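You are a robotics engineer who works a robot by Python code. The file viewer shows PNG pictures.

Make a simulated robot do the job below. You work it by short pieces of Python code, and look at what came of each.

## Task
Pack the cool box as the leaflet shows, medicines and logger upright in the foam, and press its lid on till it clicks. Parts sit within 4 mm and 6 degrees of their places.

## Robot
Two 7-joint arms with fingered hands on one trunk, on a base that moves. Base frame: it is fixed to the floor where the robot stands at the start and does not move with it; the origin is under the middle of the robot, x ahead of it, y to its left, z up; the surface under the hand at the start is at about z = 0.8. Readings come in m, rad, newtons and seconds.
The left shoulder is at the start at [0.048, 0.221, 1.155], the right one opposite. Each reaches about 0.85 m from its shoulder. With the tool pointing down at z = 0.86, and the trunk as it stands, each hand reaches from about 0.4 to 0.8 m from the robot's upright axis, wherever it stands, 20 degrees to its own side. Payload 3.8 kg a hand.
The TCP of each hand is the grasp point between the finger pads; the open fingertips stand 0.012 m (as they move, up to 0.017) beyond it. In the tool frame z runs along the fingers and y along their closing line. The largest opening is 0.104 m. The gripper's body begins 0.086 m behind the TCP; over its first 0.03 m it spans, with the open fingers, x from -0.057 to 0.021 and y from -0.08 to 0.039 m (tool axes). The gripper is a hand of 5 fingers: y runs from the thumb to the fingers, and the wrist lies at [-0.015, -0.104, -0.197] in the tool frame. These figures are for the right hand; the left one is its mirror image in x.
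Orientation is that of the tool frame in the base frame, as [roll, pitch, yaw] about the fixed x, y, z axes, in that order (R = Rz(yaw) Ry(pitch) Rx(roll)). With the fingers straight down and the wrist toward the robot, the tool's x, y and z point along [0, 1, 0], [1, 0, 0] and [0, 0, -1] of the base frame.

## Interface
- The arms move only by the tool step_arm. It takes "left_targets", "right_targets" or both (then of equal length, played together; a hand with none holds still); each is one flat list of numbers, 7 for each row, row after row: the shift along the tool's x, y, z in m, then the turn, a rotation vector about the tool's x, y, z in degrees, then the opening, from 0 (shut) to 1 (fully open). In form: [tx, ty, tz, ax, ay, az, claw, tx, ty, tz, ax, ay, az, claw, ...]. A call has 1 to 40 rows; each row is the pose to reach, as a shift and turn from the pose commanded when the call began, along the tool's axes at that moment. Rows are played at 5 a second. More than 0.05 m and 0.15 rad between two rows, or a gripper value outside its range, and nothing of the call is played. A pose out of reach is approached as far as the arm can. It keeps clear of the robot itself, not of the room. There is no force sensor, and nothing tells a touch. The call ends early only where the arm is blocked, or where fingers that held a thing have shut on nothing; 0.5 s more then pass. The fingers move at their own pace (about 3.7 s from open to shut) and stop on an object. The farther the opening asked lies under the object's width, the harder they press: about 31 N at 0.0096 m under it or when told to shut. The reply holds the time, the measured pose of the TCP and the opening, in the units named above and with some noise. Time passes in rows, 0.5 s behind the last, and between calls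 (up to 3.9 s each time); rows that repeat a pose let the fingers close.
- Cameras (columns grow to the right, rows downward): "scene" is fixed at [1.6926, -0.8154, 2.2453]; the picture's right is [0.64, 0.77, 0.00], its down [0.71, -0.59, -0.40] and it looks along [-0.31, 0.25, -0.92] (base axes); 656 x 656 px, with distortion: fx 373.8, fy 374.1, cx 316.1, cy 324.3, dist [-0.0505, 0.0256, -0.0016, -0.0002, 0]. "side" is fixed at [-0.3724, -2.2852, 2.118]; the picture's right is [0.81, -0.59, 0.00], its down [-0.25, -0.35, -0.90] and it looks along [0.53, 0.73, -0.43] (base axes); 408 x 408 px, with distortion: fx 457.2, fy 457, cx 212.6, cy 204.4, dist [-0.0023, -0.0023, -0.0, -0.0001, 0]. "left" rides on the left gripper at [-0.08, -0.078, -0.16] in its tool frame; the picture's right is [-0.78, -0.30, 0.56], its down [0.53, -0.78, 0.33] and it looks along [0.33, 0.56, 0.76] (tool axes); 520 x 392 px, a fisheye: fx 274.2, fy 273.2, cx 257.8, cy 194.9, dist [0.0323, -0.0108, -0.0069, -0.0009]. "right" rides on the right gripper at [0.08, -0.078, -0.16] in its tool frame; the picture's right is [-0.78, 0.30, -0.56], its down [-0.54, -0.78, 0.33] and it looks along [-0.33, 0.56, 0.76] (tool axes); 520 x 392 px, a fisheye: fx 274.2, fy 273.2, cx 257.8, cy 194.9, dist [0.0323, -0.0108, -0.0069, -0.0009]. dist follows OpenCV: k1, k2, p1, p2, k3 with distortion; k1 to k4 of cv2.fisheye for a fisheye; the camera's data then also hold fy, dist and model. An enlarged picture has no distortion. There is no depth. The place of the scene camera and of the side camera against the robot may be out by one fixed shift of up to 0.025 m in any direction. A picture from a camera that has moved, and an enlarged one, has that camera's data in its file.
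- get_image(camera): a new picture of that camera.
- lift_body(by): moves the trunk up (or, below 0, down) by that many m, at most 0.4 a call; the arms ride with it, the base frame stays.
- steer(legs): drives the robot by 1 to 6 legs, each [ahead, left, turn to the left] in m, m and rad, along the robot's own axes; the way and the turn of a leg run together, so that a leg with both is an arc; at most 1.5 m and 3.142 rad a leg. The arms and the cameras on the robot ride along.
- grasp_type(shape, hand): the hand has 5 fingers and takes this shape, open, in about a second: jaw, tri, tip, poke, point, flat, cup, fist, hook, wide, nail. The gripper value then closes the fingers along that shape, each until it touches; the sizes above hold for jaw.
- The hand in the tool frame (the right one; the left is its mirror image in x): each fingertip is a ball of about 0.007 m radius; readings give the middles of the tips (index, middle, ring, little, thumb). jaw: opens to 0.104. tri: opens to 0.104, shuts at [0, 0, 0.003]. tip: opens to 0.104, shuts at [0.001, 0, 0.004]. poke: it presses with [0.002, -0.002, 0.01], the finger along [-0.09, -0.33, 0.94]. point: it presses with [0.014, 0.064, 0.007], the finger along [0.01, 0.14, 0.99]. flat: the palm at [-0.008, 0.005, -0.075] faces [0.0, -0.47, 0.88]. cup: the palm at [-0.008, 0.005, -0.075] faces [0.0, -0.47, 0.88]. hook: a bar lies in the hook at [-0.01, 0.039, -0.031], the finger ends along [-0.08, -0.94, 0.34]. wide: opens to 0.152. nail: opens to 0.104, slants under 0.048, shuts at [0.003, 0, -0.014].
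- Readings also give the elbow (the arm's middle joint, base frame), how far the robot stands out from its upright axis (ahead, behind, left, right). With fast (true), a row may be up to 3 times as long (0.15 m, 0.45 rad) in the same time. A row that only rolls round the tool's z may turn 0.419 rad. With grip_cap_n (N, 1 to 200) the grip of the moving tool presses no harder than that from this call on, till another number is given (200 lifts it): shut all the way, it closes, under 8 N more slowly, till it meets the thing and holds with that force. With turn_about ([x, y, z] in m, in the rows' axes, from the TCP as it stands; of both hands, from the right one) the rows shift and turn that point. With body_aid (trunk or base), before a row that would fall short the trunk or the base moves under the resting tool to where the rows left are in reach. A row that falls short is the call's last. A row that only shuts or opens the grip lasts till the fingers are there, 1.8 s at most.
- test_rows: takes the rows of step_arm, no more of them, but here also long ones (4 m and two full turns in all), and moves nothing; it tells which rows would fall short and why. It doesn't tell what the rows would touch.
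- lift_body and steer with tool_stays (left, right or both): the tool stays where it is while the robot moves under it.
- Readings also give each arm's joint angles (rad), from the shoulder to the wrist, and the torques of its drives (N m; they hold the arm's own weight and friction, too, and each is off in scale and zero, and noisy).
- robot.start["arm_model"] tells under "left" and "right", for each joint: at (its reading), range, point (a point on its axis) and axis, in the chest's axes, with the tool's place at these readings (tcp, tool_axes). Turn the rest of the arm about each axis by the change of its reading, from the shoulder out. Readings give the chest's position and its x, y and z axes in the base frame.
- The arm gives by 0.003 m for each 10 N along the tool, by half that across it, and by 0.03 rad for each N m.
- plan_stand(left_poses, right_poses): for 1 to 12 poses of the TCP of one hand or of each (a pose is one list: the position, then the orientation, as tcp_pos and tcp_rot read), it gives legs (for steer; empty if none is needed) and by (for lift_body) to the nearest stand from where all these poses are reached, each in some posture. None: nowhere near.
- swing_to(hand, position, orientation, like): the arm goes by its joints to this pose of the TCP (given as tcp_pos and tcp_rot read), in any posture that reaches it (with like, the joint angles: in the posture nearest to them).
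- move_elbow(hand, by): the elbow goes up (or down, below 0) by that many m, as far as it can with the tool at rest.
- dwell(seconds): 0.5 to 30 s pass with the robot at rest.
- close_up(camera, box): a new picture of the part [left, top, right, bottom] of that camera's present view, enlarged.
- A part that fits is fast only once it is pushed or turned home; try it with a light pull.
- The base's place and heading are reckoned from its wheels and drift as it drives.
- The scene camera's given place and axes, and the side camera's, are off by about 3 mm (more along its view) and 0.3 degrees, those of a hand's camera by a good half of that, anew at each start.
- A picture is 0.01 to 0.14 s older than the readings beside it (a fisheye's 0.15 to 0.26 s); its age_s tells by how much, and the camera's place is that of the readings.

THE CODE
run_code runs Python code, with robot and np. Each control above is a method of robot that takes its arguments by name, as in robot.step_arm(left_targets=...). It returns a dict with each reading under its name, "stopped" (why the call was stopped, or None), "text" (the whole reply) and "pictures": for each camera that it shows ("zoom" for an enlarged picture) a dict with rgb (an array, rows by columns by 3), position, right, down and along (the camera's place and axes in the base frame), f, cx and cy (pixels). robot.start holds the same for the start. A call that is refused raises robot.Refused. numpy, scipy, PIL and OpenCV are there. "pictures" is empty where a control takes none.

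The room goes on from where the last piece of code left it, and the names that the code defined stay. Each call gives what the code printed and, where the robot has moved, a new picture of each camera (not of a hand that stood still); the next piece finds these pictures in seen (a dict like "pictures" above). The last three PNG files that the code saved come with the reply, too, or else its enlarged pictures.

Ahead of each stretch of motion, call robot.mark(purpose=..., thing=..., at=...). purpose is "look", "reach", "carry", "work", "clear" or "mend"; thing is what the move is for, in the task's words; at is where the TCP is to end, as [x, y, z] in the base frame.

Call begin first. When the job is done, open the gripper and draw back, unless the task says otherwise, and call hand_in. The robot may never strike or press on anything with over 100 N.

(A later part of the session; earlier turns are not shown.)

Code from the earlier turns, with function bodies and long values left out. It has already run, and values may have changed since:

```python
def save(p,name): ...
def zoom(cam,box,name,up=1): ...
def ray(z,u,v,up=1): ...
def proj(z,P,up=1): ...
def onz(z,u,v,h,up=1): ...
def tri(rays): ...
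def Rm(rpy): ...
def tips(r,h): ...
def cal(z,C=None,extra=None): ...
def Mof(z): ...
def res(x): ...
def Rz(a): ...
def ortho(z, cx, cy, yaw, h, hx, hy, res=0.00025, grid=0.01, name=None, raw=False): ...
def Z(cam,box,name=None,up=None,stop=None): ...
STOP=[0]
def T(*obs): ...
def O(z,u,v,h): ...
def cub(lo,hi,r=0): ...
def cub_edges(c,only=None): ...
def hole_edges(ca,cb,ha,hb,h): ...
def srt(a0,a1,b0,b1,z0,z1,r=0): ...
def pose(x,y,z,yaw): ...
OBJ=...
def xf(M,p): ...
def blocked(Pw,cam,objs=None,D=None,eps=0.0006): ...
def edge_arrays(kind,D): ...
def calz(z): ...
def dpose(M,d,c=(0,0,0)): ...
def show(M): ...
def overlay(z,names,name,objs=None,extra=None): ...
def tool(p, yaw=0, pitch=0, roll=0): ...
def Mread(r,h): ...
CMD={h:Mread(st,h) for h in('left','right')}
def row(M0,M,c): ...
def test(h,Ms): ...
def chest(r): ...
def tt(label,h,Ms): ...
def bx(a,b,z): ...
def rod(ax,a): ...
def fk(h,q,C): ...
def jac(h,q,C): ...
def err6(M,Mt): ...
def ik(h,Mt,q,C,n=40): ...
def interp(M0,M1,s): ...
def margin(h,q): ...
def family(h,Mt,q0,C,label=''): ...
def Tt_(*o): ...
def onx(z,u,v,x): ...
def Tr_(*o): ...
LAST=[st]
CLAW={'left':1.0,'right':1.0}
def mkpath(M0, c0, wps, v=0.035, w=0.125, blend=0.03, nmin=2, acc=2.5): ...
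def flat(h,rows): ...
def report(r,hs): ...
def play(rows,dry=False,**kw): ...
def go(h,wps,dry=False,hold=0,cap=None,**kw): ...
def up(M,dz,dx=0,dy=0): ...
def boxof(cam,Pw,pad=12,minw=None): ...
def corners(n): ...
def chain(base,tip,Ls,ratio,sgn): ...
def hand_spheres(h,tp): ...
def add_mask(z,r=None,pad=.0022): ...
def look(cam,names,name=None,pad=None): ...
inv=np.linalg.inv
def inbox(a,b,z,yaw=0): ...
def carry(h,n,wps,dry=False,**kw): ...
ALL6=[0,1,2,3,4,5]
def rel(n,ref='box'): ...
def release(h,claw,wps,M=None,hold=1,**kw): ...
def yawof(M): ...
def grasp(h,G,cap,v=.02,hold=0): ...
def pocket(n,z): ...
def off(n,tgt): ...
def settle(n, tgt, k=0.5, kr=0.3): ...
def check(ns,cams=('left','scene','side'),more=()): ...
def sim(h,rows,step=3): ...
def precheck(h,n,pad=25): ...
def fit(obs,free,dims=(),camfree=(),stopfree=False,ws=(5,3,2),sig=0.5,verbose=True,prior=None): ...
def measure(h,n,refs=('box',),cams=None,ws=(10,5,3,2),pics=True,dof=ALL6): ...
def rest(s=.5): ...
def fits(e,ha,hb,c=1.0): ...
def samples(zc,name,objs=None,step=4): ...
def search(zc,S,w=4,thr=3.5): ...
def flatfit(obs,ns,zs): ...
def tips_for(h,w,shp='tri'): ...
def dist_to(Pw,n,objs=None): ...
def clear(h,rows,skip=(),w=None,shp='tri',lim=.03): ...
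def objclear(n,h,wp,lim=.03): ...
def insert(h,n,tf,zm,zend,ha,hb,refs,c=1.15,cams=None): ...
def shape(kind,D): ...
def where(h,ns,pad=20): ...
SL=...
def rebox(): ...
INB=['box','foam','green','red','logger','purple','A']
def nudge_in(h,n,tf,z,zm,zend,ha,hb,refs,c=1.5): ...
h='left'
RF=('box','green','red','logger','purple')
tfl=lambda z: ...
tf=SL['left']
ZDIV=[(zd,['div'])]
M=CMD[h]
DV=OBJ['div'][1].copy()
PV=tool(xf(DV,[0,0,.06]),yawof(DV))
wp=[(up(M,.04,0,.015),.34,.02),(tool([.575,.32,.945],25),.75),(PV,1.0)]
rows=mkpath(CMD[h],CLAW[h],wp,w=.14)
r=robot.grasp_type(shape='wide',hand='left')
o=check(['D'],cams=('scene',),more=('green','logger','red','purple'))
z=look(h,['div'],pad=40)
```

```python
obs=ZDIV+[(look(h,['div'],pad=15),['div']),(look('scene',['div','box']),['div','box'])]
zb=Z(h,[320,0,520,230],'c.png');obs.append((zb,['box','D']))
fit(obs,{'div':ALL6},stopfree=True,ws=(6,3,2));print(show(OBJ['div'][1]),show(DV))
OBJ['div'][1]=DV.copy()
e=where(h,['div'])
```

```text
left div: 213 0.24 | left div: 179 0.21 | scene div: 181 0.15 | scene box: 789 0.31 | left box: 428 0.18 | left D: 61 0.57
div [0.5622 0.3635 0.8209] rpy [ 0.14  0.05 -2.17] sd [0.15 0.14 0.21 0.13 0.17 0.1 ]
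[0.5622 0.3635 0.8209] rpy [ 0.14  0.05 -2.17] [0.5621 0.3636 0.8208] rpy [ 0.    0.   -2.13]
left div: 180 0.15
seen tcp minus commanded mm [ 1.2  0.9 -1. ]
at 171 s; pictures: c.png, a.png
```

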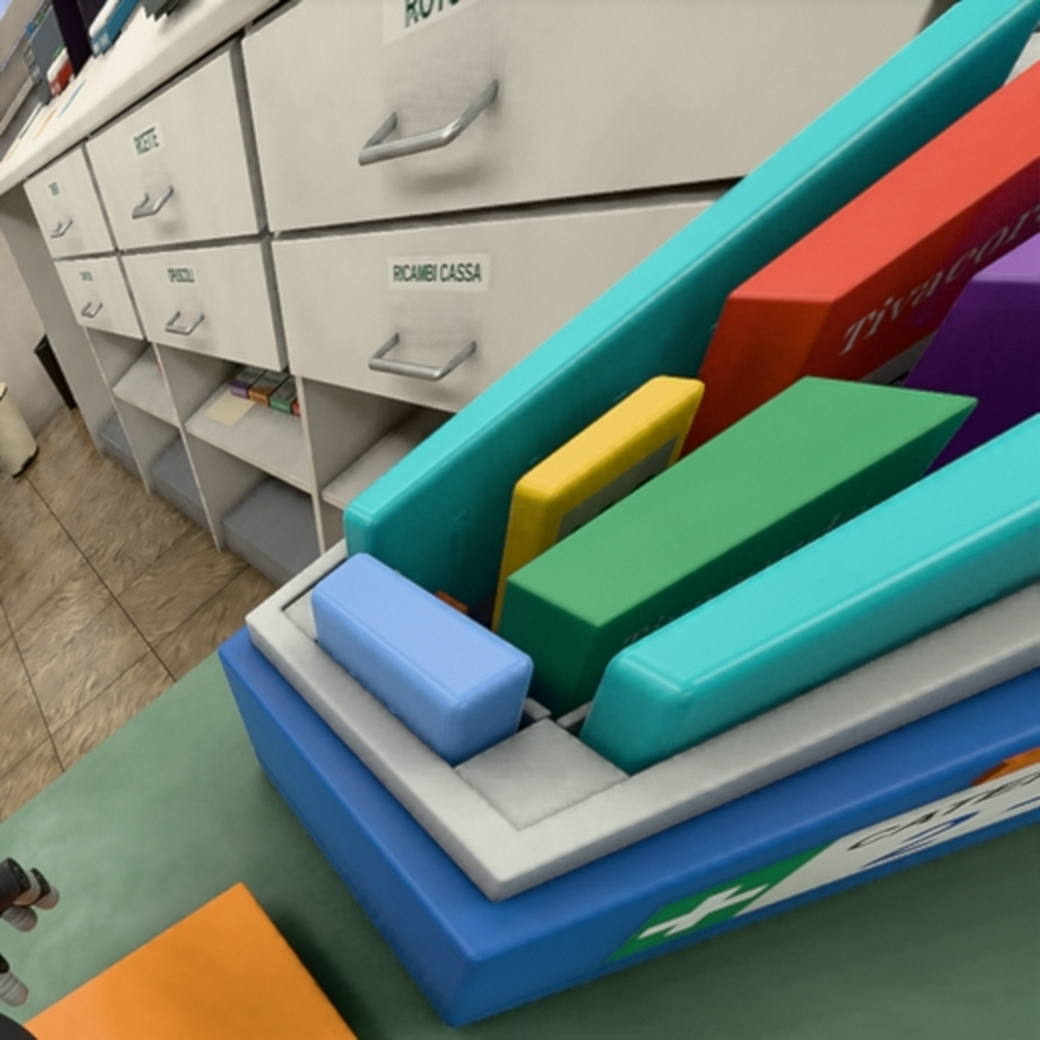

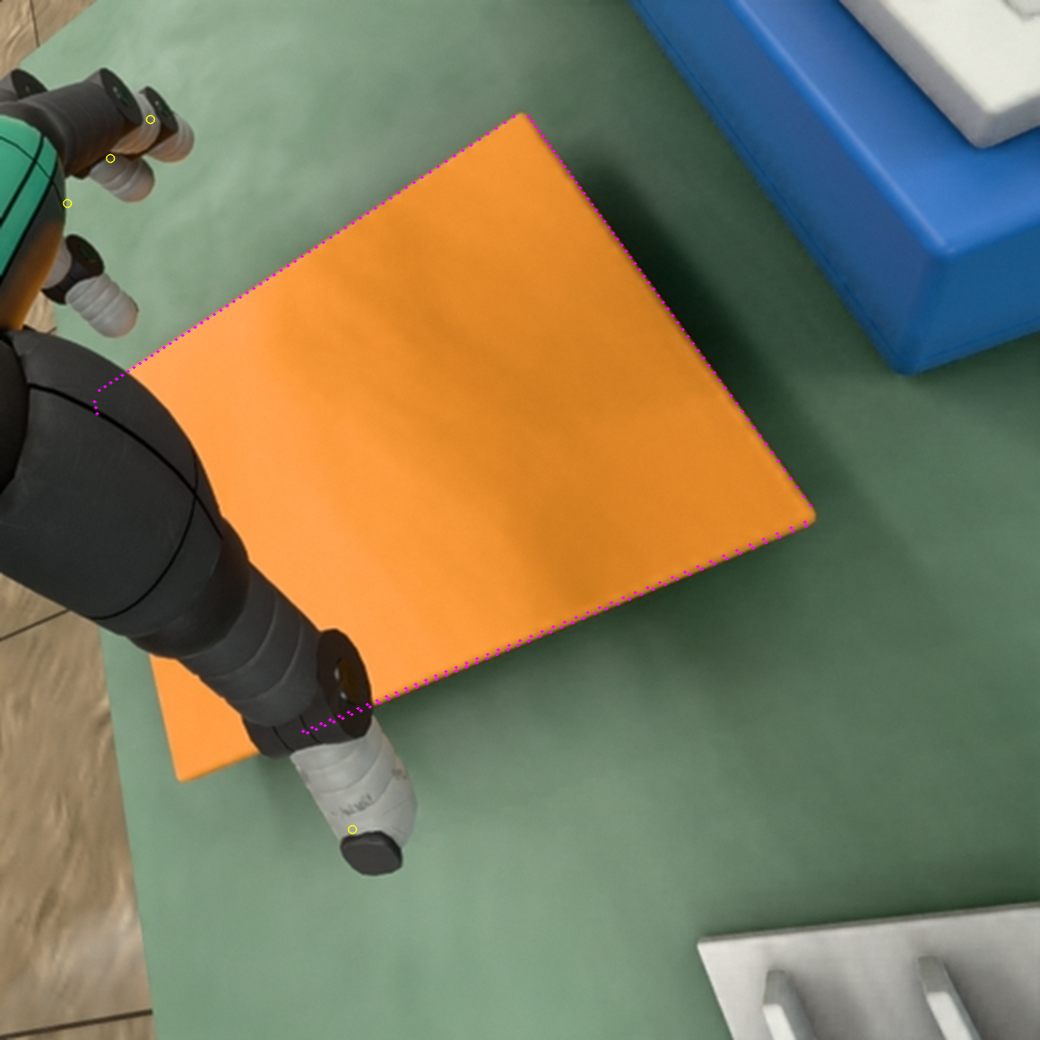

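```python
GV=tool(xf(DV,[-.001,-.0055,0]),yawof(DV));GV[2,3]=.8245
r=go(h,[(GV,.88,.018)],hold=1,acc=1.8)
e=where(h,['div'])
Z('scene',[330,120,385,175],'c.png');
```

```text
left tcp [0.5613, 0.3574, 0.8251] err mm [ 0.4 -0.7  0.6] deg [-0.12 -0.09 -0.04] w 0.1339 elbow [0.1791, 0.4843, 1.1607]
  q [1.878, 1.199, -2.166, 1.684, 1.121, -0.581, 0.747] tau [12.77, -2.23, 7.4, -0.19, -0.4, 0.51, 0.04]
  tips [[-0.0065, 0.072, -0.0059], [0.011, 0.0737, -0.0047], [0.0285, 0.0741, -0.0092], [0.0436, 0.0706, -0.0306], [0.0003, -0.0737, -0.0071]]
  chest [0.0091, 0.0003, 1.1598] stopped None t 172.9
left div: 162 0.16
seen tcp minus commanded mm [-0.6 -1.4  0.2]
at 173 s; pictures: scene, left, side, a.png, c.png
```

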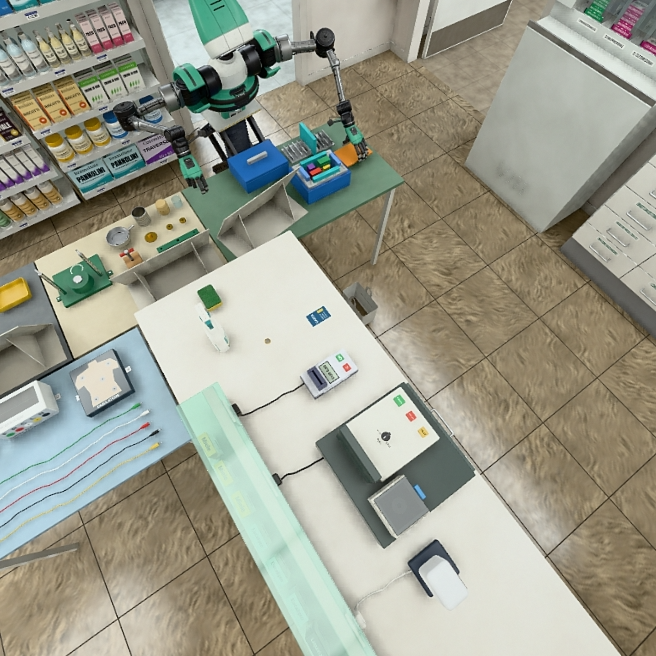

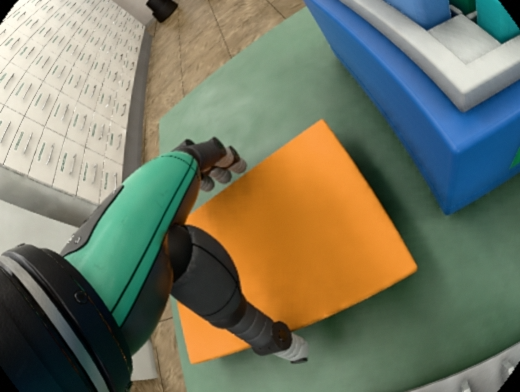

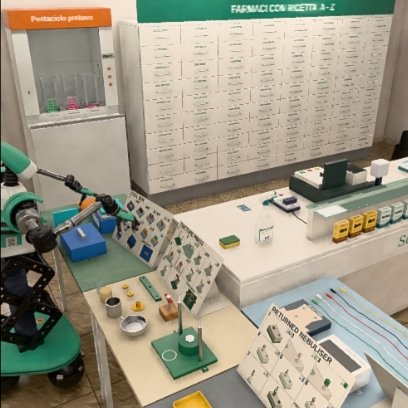

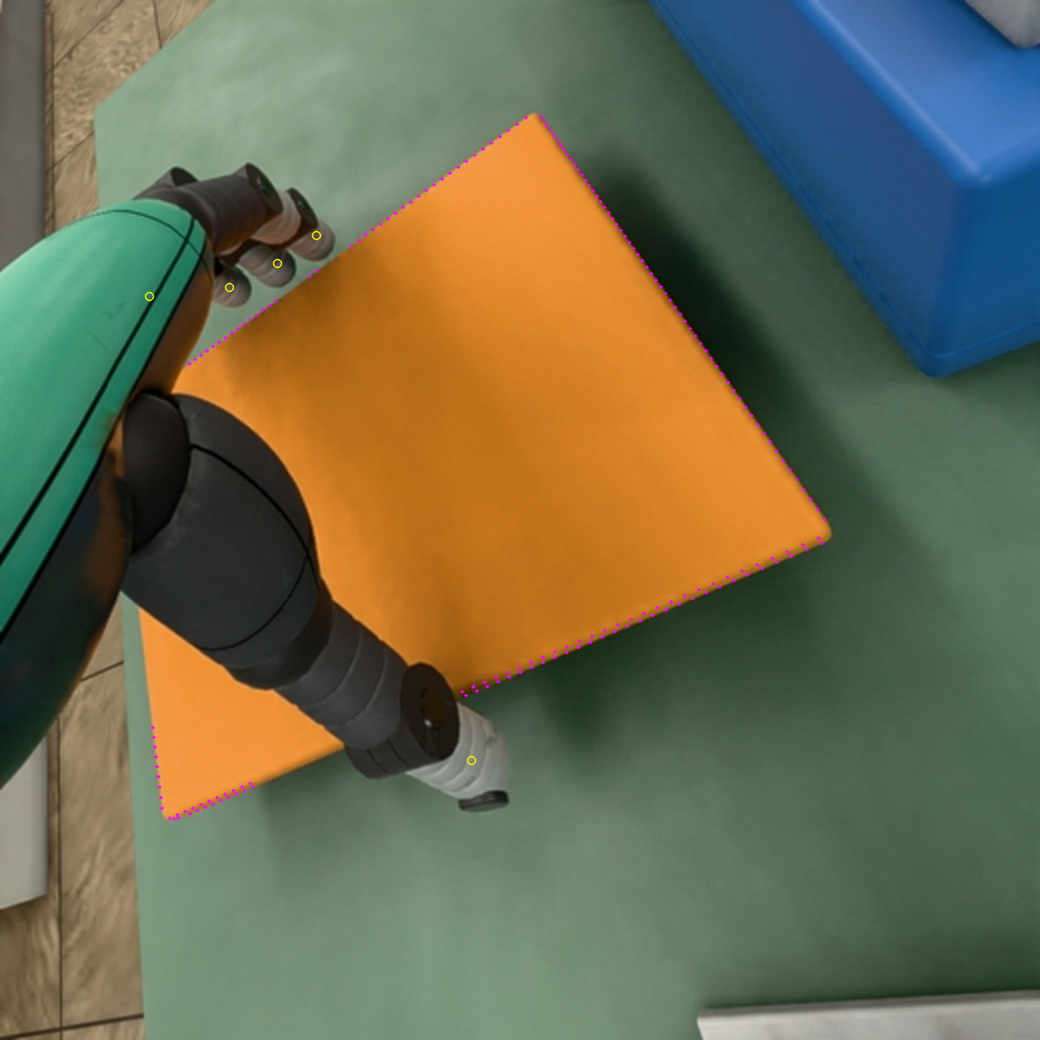

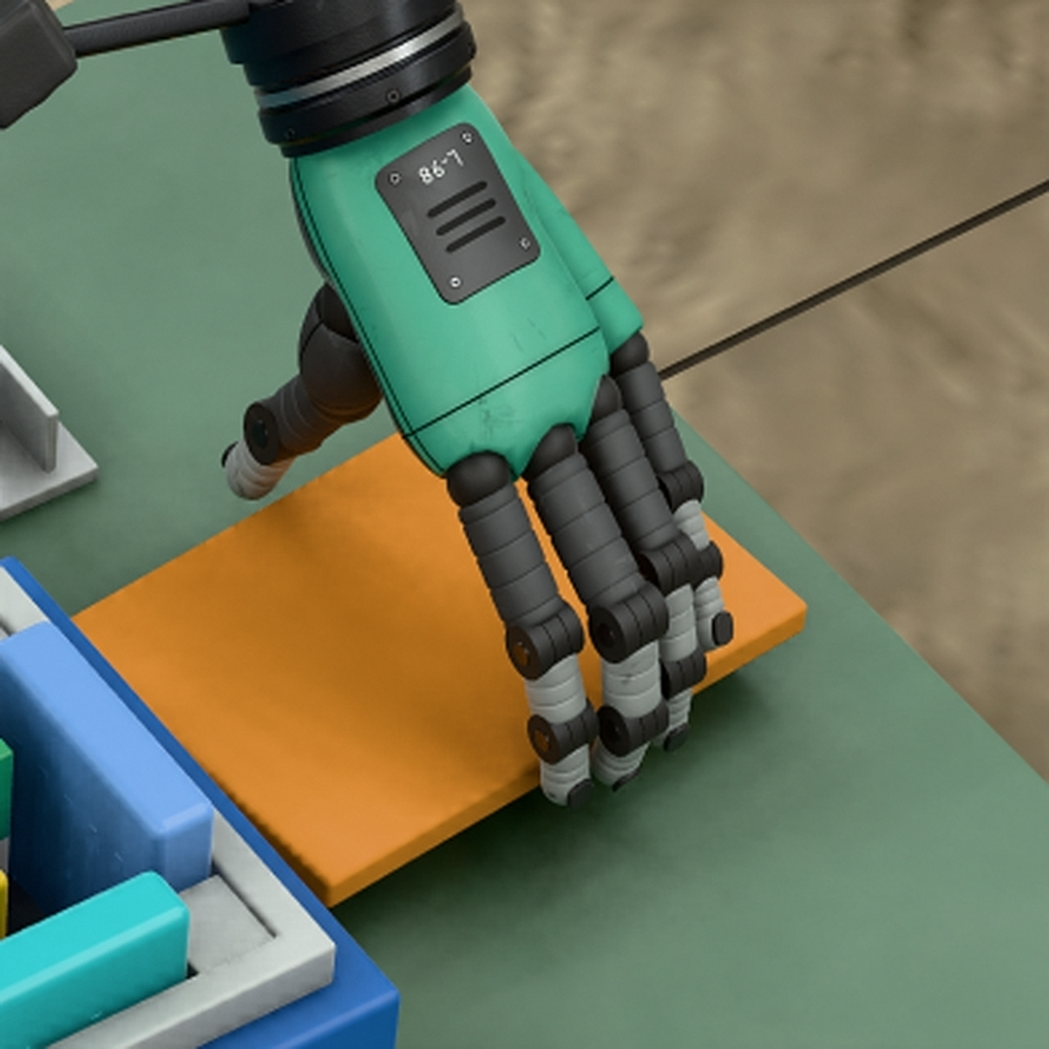

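```python
G2=up(GV,-.0036,.0012,.0008)
r=grasp(h,G2,10,v=.004,hold=1)
o=measure(h,'div',refs=('box',),ws=(10,5,3,2),cams=('scene',),dof=[0,1,5])
z=look(h,['div'],pad=20);overlay(z,['div'],'b.png',extra=tips(LAST[0],h))
Z('scene',[330,120,385,175],'c.png');
```

```text
left tcp [0.5628, 0.3587, 0.8213] err mm [ 0.7 -0.2  0.4] deg [-0.23 -0.08 -0.04] w 0.1204 elbow [0.1793, 0.4834, 1.1585]
  q [1.869, 1.192, -2.164, 1.674, 1.121, -0.572, 0.749] tau [12.09, -2.46, 6.91, -0.49, -0.22, 0.39, -0.01]
  tips [[-0.0059, 0.0672, -0.0031], [0.0108, 0.066, 0.0002], [0.0277, 0.0664, -0.0027], [0.0424, 0.0593, -0.0203], [-0.0008, -0.069, -0.0033]]
  chest [0.0091, 0.0002, 1.1598] stopped None t 175.1
scene div: 129 0.09 | scene box: 789 0.31
div [0.5623 0.3631 0.8208] rpy [ 0.    0.   -0.85] sd [0.19 0.25 0.18]
at 175 s; pictures: scene, left, side, a.png, b.png, c.png
```

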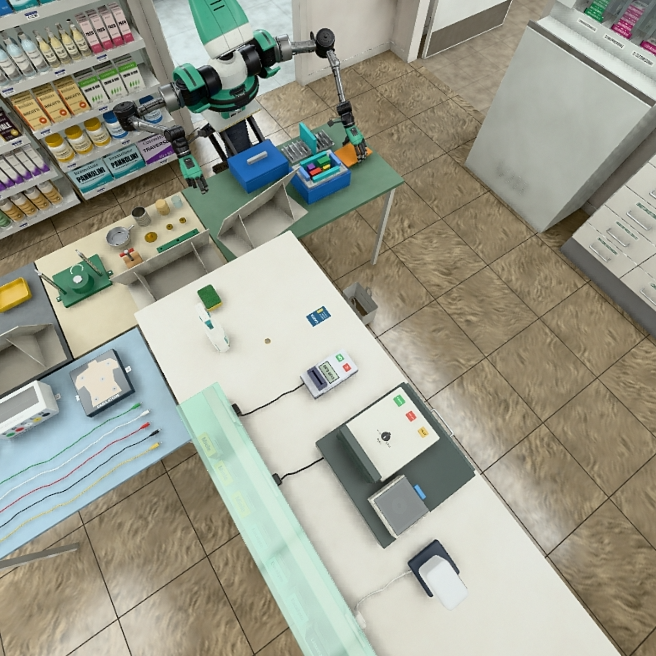

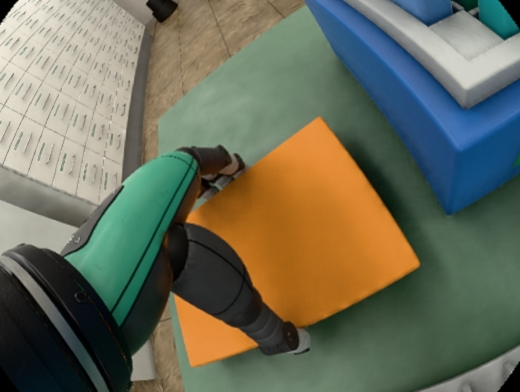

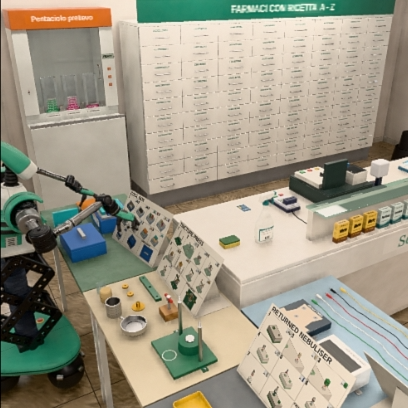

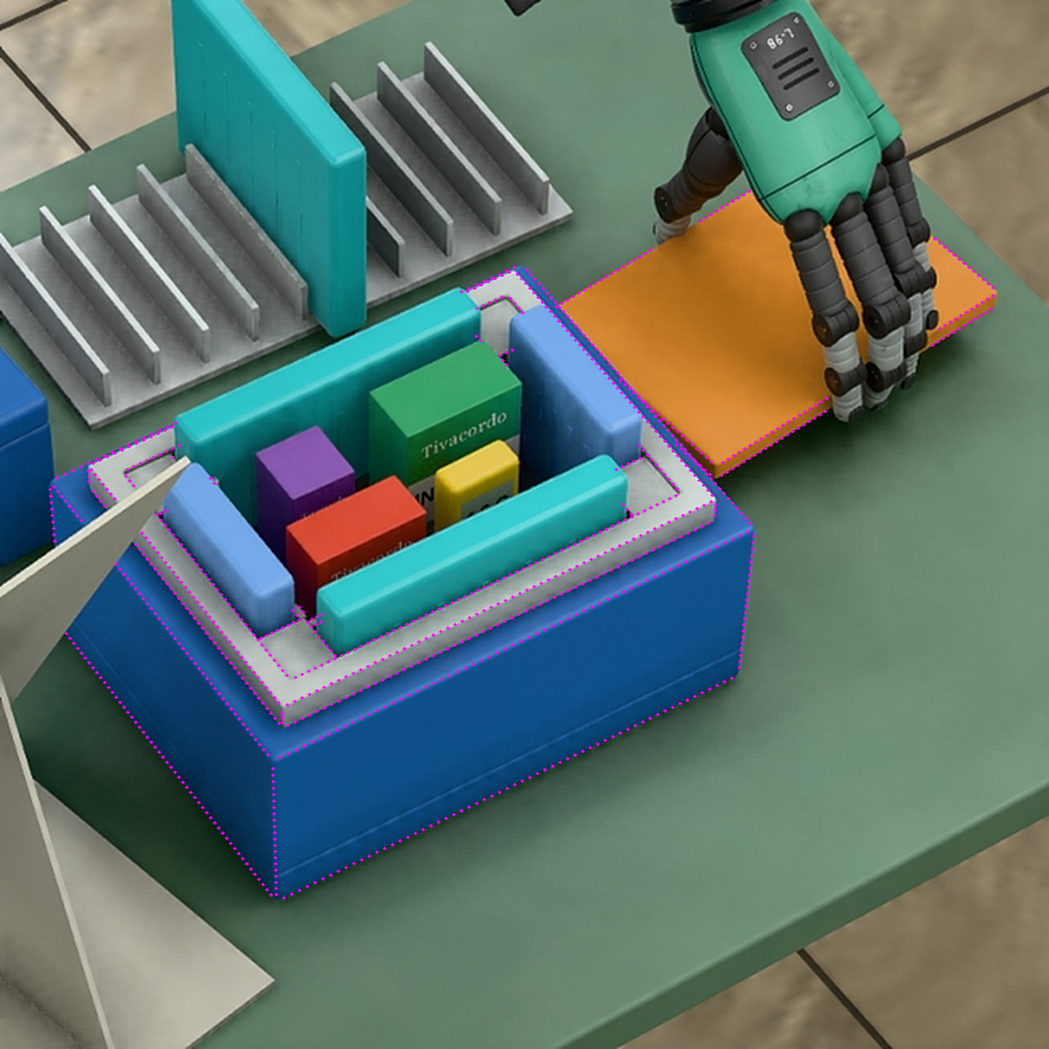

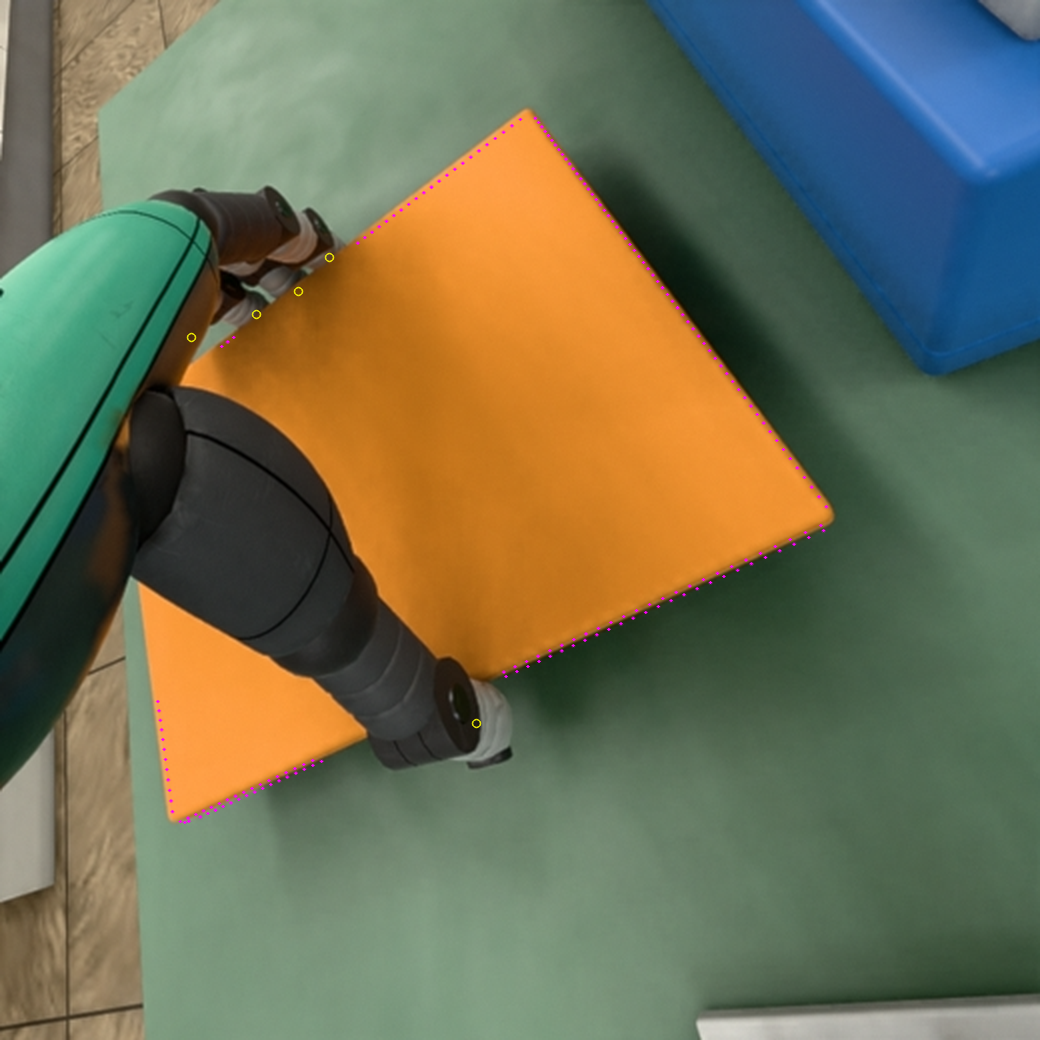

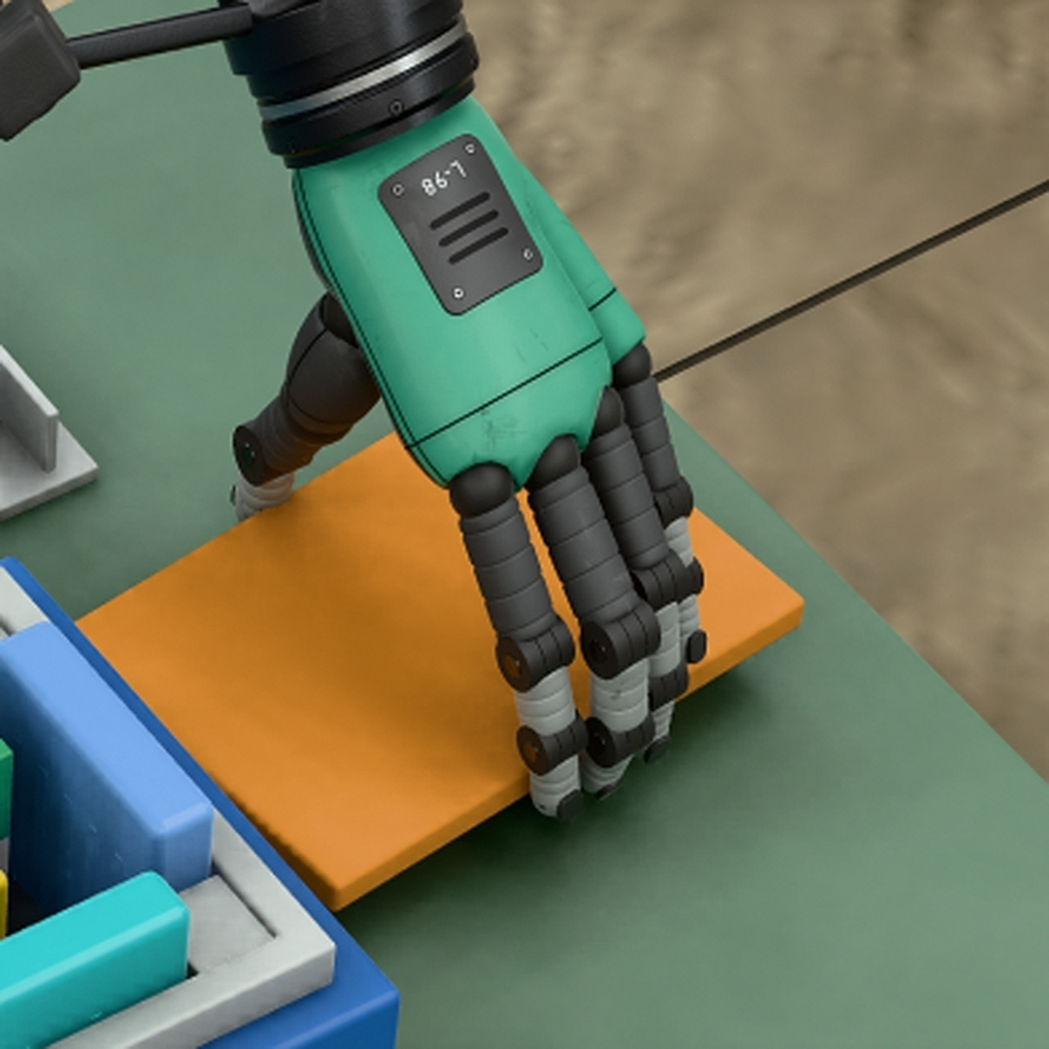

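```python
tv=lambda z: inbox(0,0,z,0)
V0=OBJ['div'][1].copy();Gi=inv(V0)@CMD[h]
robot.mark(purpose='carry',thing='divider',at=[float(x) for x in (tv(.924)@Gi)[:3,3]])
wp1=[(up(V0,.012),.008),(up(V0,.08),.025),(up(V0,.115,.002,-.02),.025)]
objclear('div',h,wp1)
r=carry(h,'div',wp1,acc=2)
o=measure(h,'div',refs=('box',),ws=(14,10,5,3,2));e=off('div',wp1[-1][0])
assert np.abs(e[:3]).max()<5 and np.abs(e[3:]).max()<5
wp2=[(inbox(0,.15,.945,2),),(inbox(0,.015,.942,0),.025),(tv(.932),.01)]
objclear('div',h,wp2)
r=carry(h,'div',wp2,hold=1,v=.03)
o=measure(h,'div',refs=('box','B'),ws=(14,10,5,3,2));e=off('div',tv(.932))
```

```text
objclear 9 {'box': (0.0293, 5)}
left tcp [0.5638, 0.3374, 0.9356] err mm [-0.3 -1.5 -0.3] deg [-0.24 -0.2  -0.04] w 0.1224 elbow [0.1641, 0.4916, 1.1804]
  q [2.037, 1.257, -2.016, 1.792, 1.274, -0.862, 0.634] tau [11.99, -4.11, 7.95, -0.69, -0.3, 0.7, -0.01]
  tips [[-0.0059, 0.0672, -0.0031], [0.0108, 0.066, 0.0002], [0.0264, 0.0659, -0.002], [0.044, 0.0603, -0.0209], [-0.0013, -0.0669, -0.0039]]
  chest [0.0091, 0.0003, 1.1598] stopped None t 177.2
left div: 143 0.23 | left box: 382 0.38 | left box: 341 0.24 | scene div: 184 0.21 | scene box: 791 0.24
div [0.5642 0.3427 0.9353] rpy [ 1.13 -0.02 -1.31] sd [0.16 0.13 0.18 0.1  0.15 0.1 ]
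OFF div [-0.06 -0.4  -0.47  1.13 -0.02 -0.46]
objclear 13 {'D': (0.0126, 12), 'E': (0.0126, 12), 'A': (0.0126, 12), 'green': (0.0258, 12), 'logger': (0.0299, 6), 'red': (0.0245, 10), 'B': (0.0126, 12)}
left tcp [0.5949, 0.1043, 0.9317] err mm [ 1.3 -0.3 -1. ] deg [ 0.15 -0.06 -0.19] w 0.1215 elbow [0.2865, 0.3829, 1.203]
  q [1.943, 0.681, -1.957, 1.698, 1.166, -0.916, 1.075] tau [16.37, -0.37, 7.59, -1.01, -0.59, 0.5, -0.02]
  tips [[-0.0057, 0.0656, -0.0017], [0.0108, 0.066, 0.0002], [0.0277, 0.0648, -0.0032], [0.044, 0.0603, -0.0209], [-0.0004, -0.0702, -0.0033]]
  chest [0.0077, 0.0, 1.1633] stopped None t 180.1
left div: 147 0.34 | left box: 392 0.29 | left B: 40 0.80 | left box: 320 0.28 | left B: 21 0.07 | scene div: 210 0.27 | scene box: 762 0.29 | scene B: 48 1.12
div [0.5934 0.1095 0.9318] rpy [ 0.29  0.36 -7.51] sd [0.1  0.12 0.16 0.13 0.13 0.08]
OFF div [-0.81  1.13 -0.25  0.29  0.36  0.12]
at 180 s; pictures: scene, left, side, a.png, b.png
```

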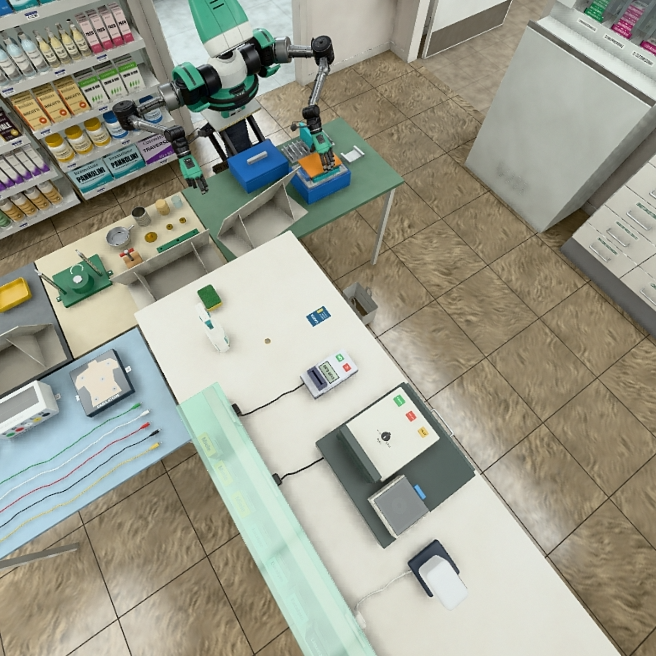

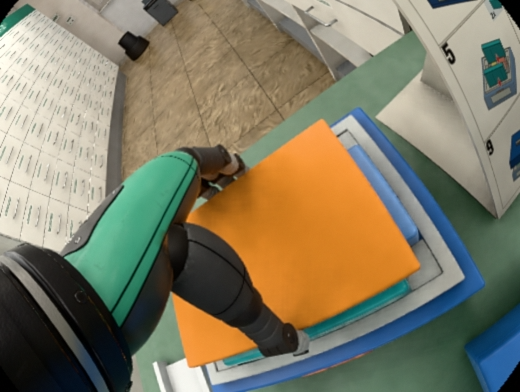

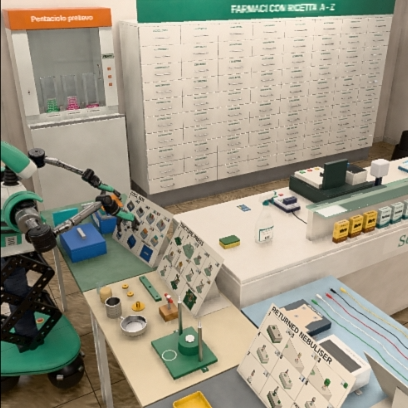

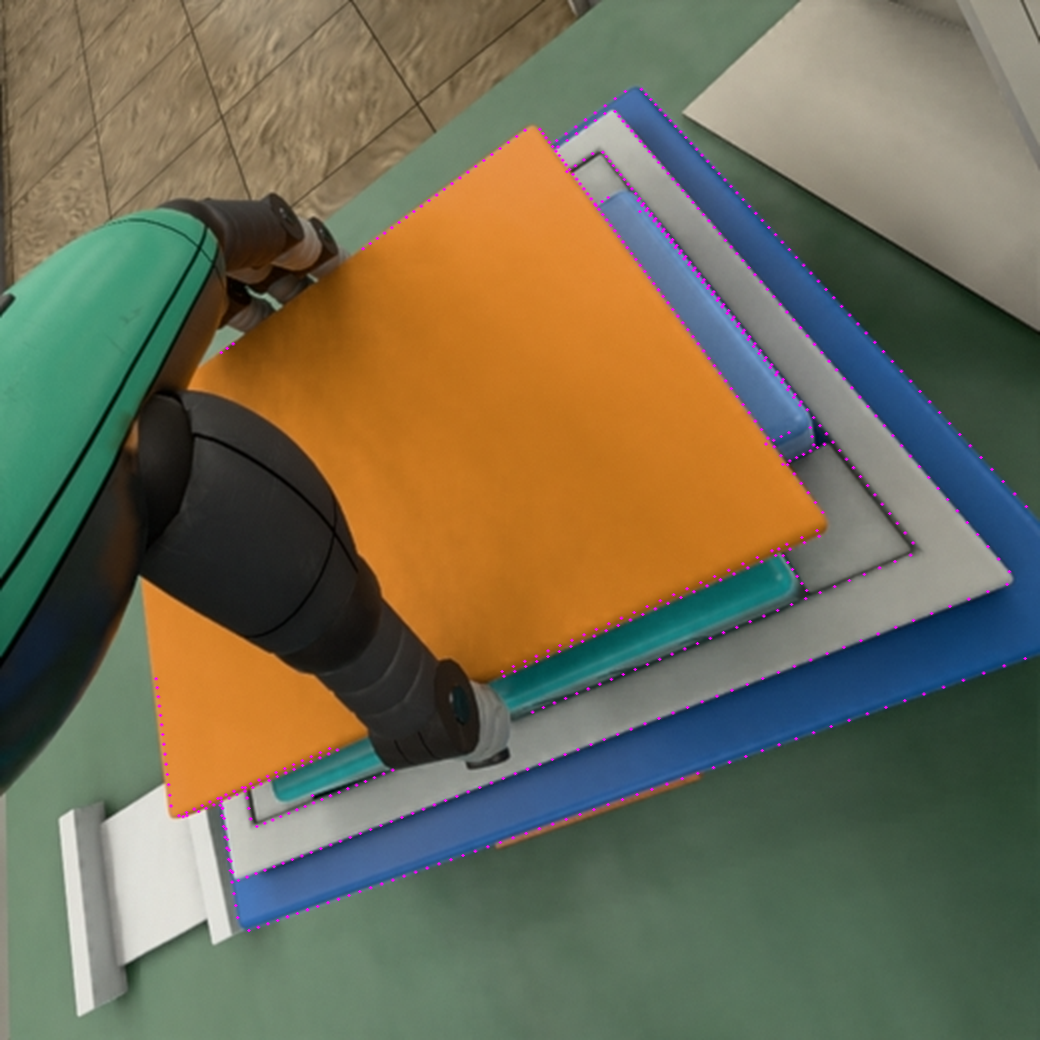

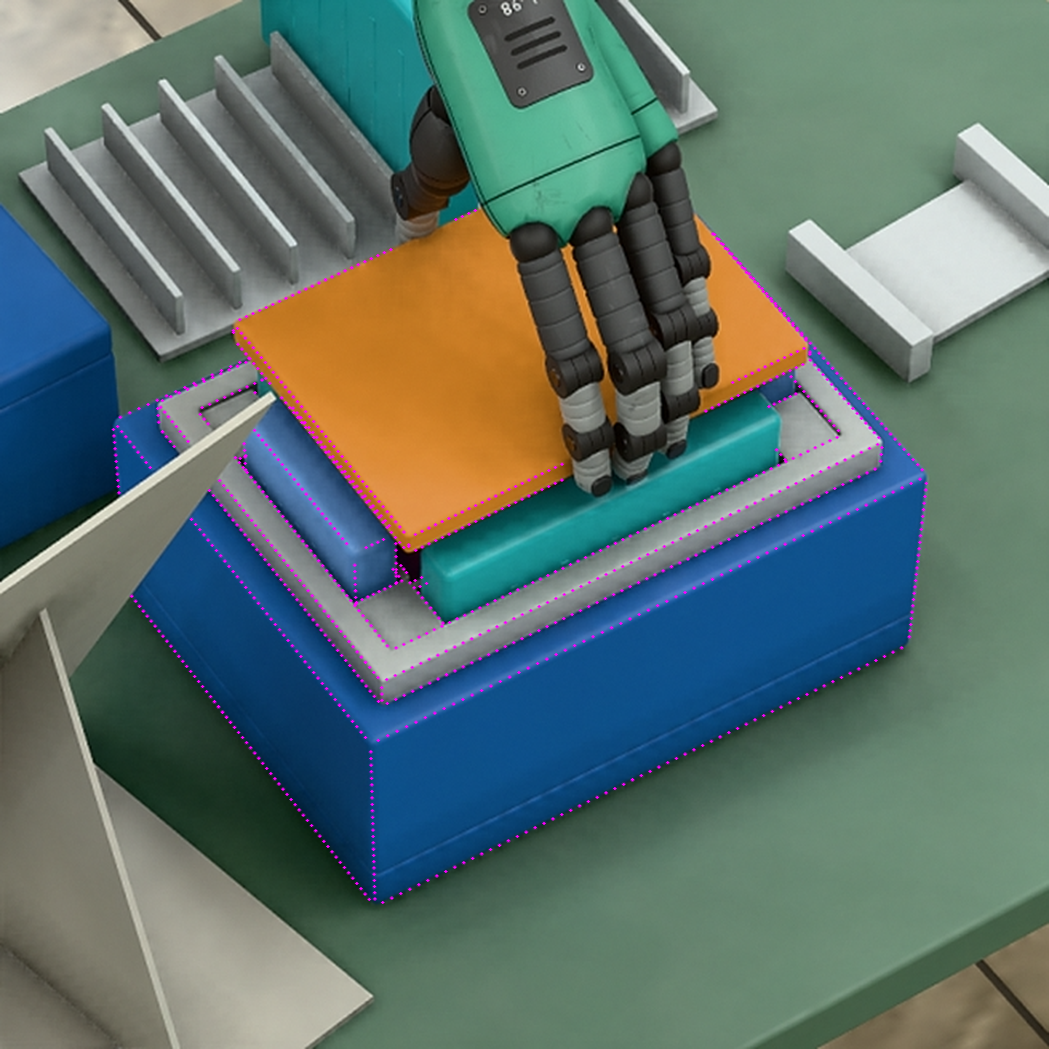

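```python
settle('div',tv(.932),.7,.4)
r=carry(h,'div',[(tv(.9252),.004)],acc=1.3)
M=CMD[h]
robot.mark(purpose='clear',thing='divider',at=[float(x) for x in up(M,.03)[:3,3]])
r=release(h,.92,[(up(M,.012),.95,.010),(up(M,.03),1.0,.015)],M=M,hold=1,acc=1.5)
OBJ['div'][1]=tv(.9195)
o=check(['div'],cams=('left','scene'));flatfit(o,['div'],[.9195]);INB.append('div');rebox()
Z('scene',[285,110,355,180],'c.png');
```

```text
left tcp [0.5953, 0.1029, 0.9273] err mm [ 1.2 -0.8  1.2] deg [ 0.27  0.01 -0.2 ] w 0.1215 elbow [0.2879, 0.3804, 1.2061]
  q [1.963, 0.668, -1.988, 1.696, 1.169, -0.897, 1.091] tau [15.86, -1.39, 7.63, -1.53, -0.61, 0.33, 0.09]
  tips [[-0.0057, 0.0656, -0.0017], [0.0108, 0.066, 0.0002], [0.0277, 0.0648, -0.0032], [0.044, 0.0603, -0.0209], [-0.0004, -0.0702, -0.0033]]
  chest [0.0075, -0.0004, 1.1612] stopped None t 181.1
left tcp [0.5951, 0.1043, 0.9565] err mm [1.  0.6 0.4] deg [ 0.28  0.06 -0.15] w 0.1521 elbow [0.2853, 0.3816, 1.2165]
  q [1.998, 0.681, -1.95, 1.702, 1.227, -0.944, 1.044] tau [16.4, -0.88, 7.46, -1.84, -0.56, 0.3, 0.01]
  tips [[-0.0063, 0.0821, -0.0146], [0.0096, 0.0825, -0.0136], [0.0282, 0.0832, -0.0169], [0.0459, 0.0776, -0.0381], [-0.0005, -0.0831, -0.0163]]
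  chest [0.0077, -0.0005, 1.1612] stopped None t 183.4
box [0.5939 0.1084 0.8   ] rpy [ 0.    0.   -7.61]
div in box: mm [  0.37  -0.67 121.38] rpy [ 0.02 -0.03 -0.72]
div in box: mm [ -1.4    0.17 119.5 ] rpy [ 0.    0.   -0.56]
at 183 s; pictures: scene, left, side, a.png, b.png, c.png
```

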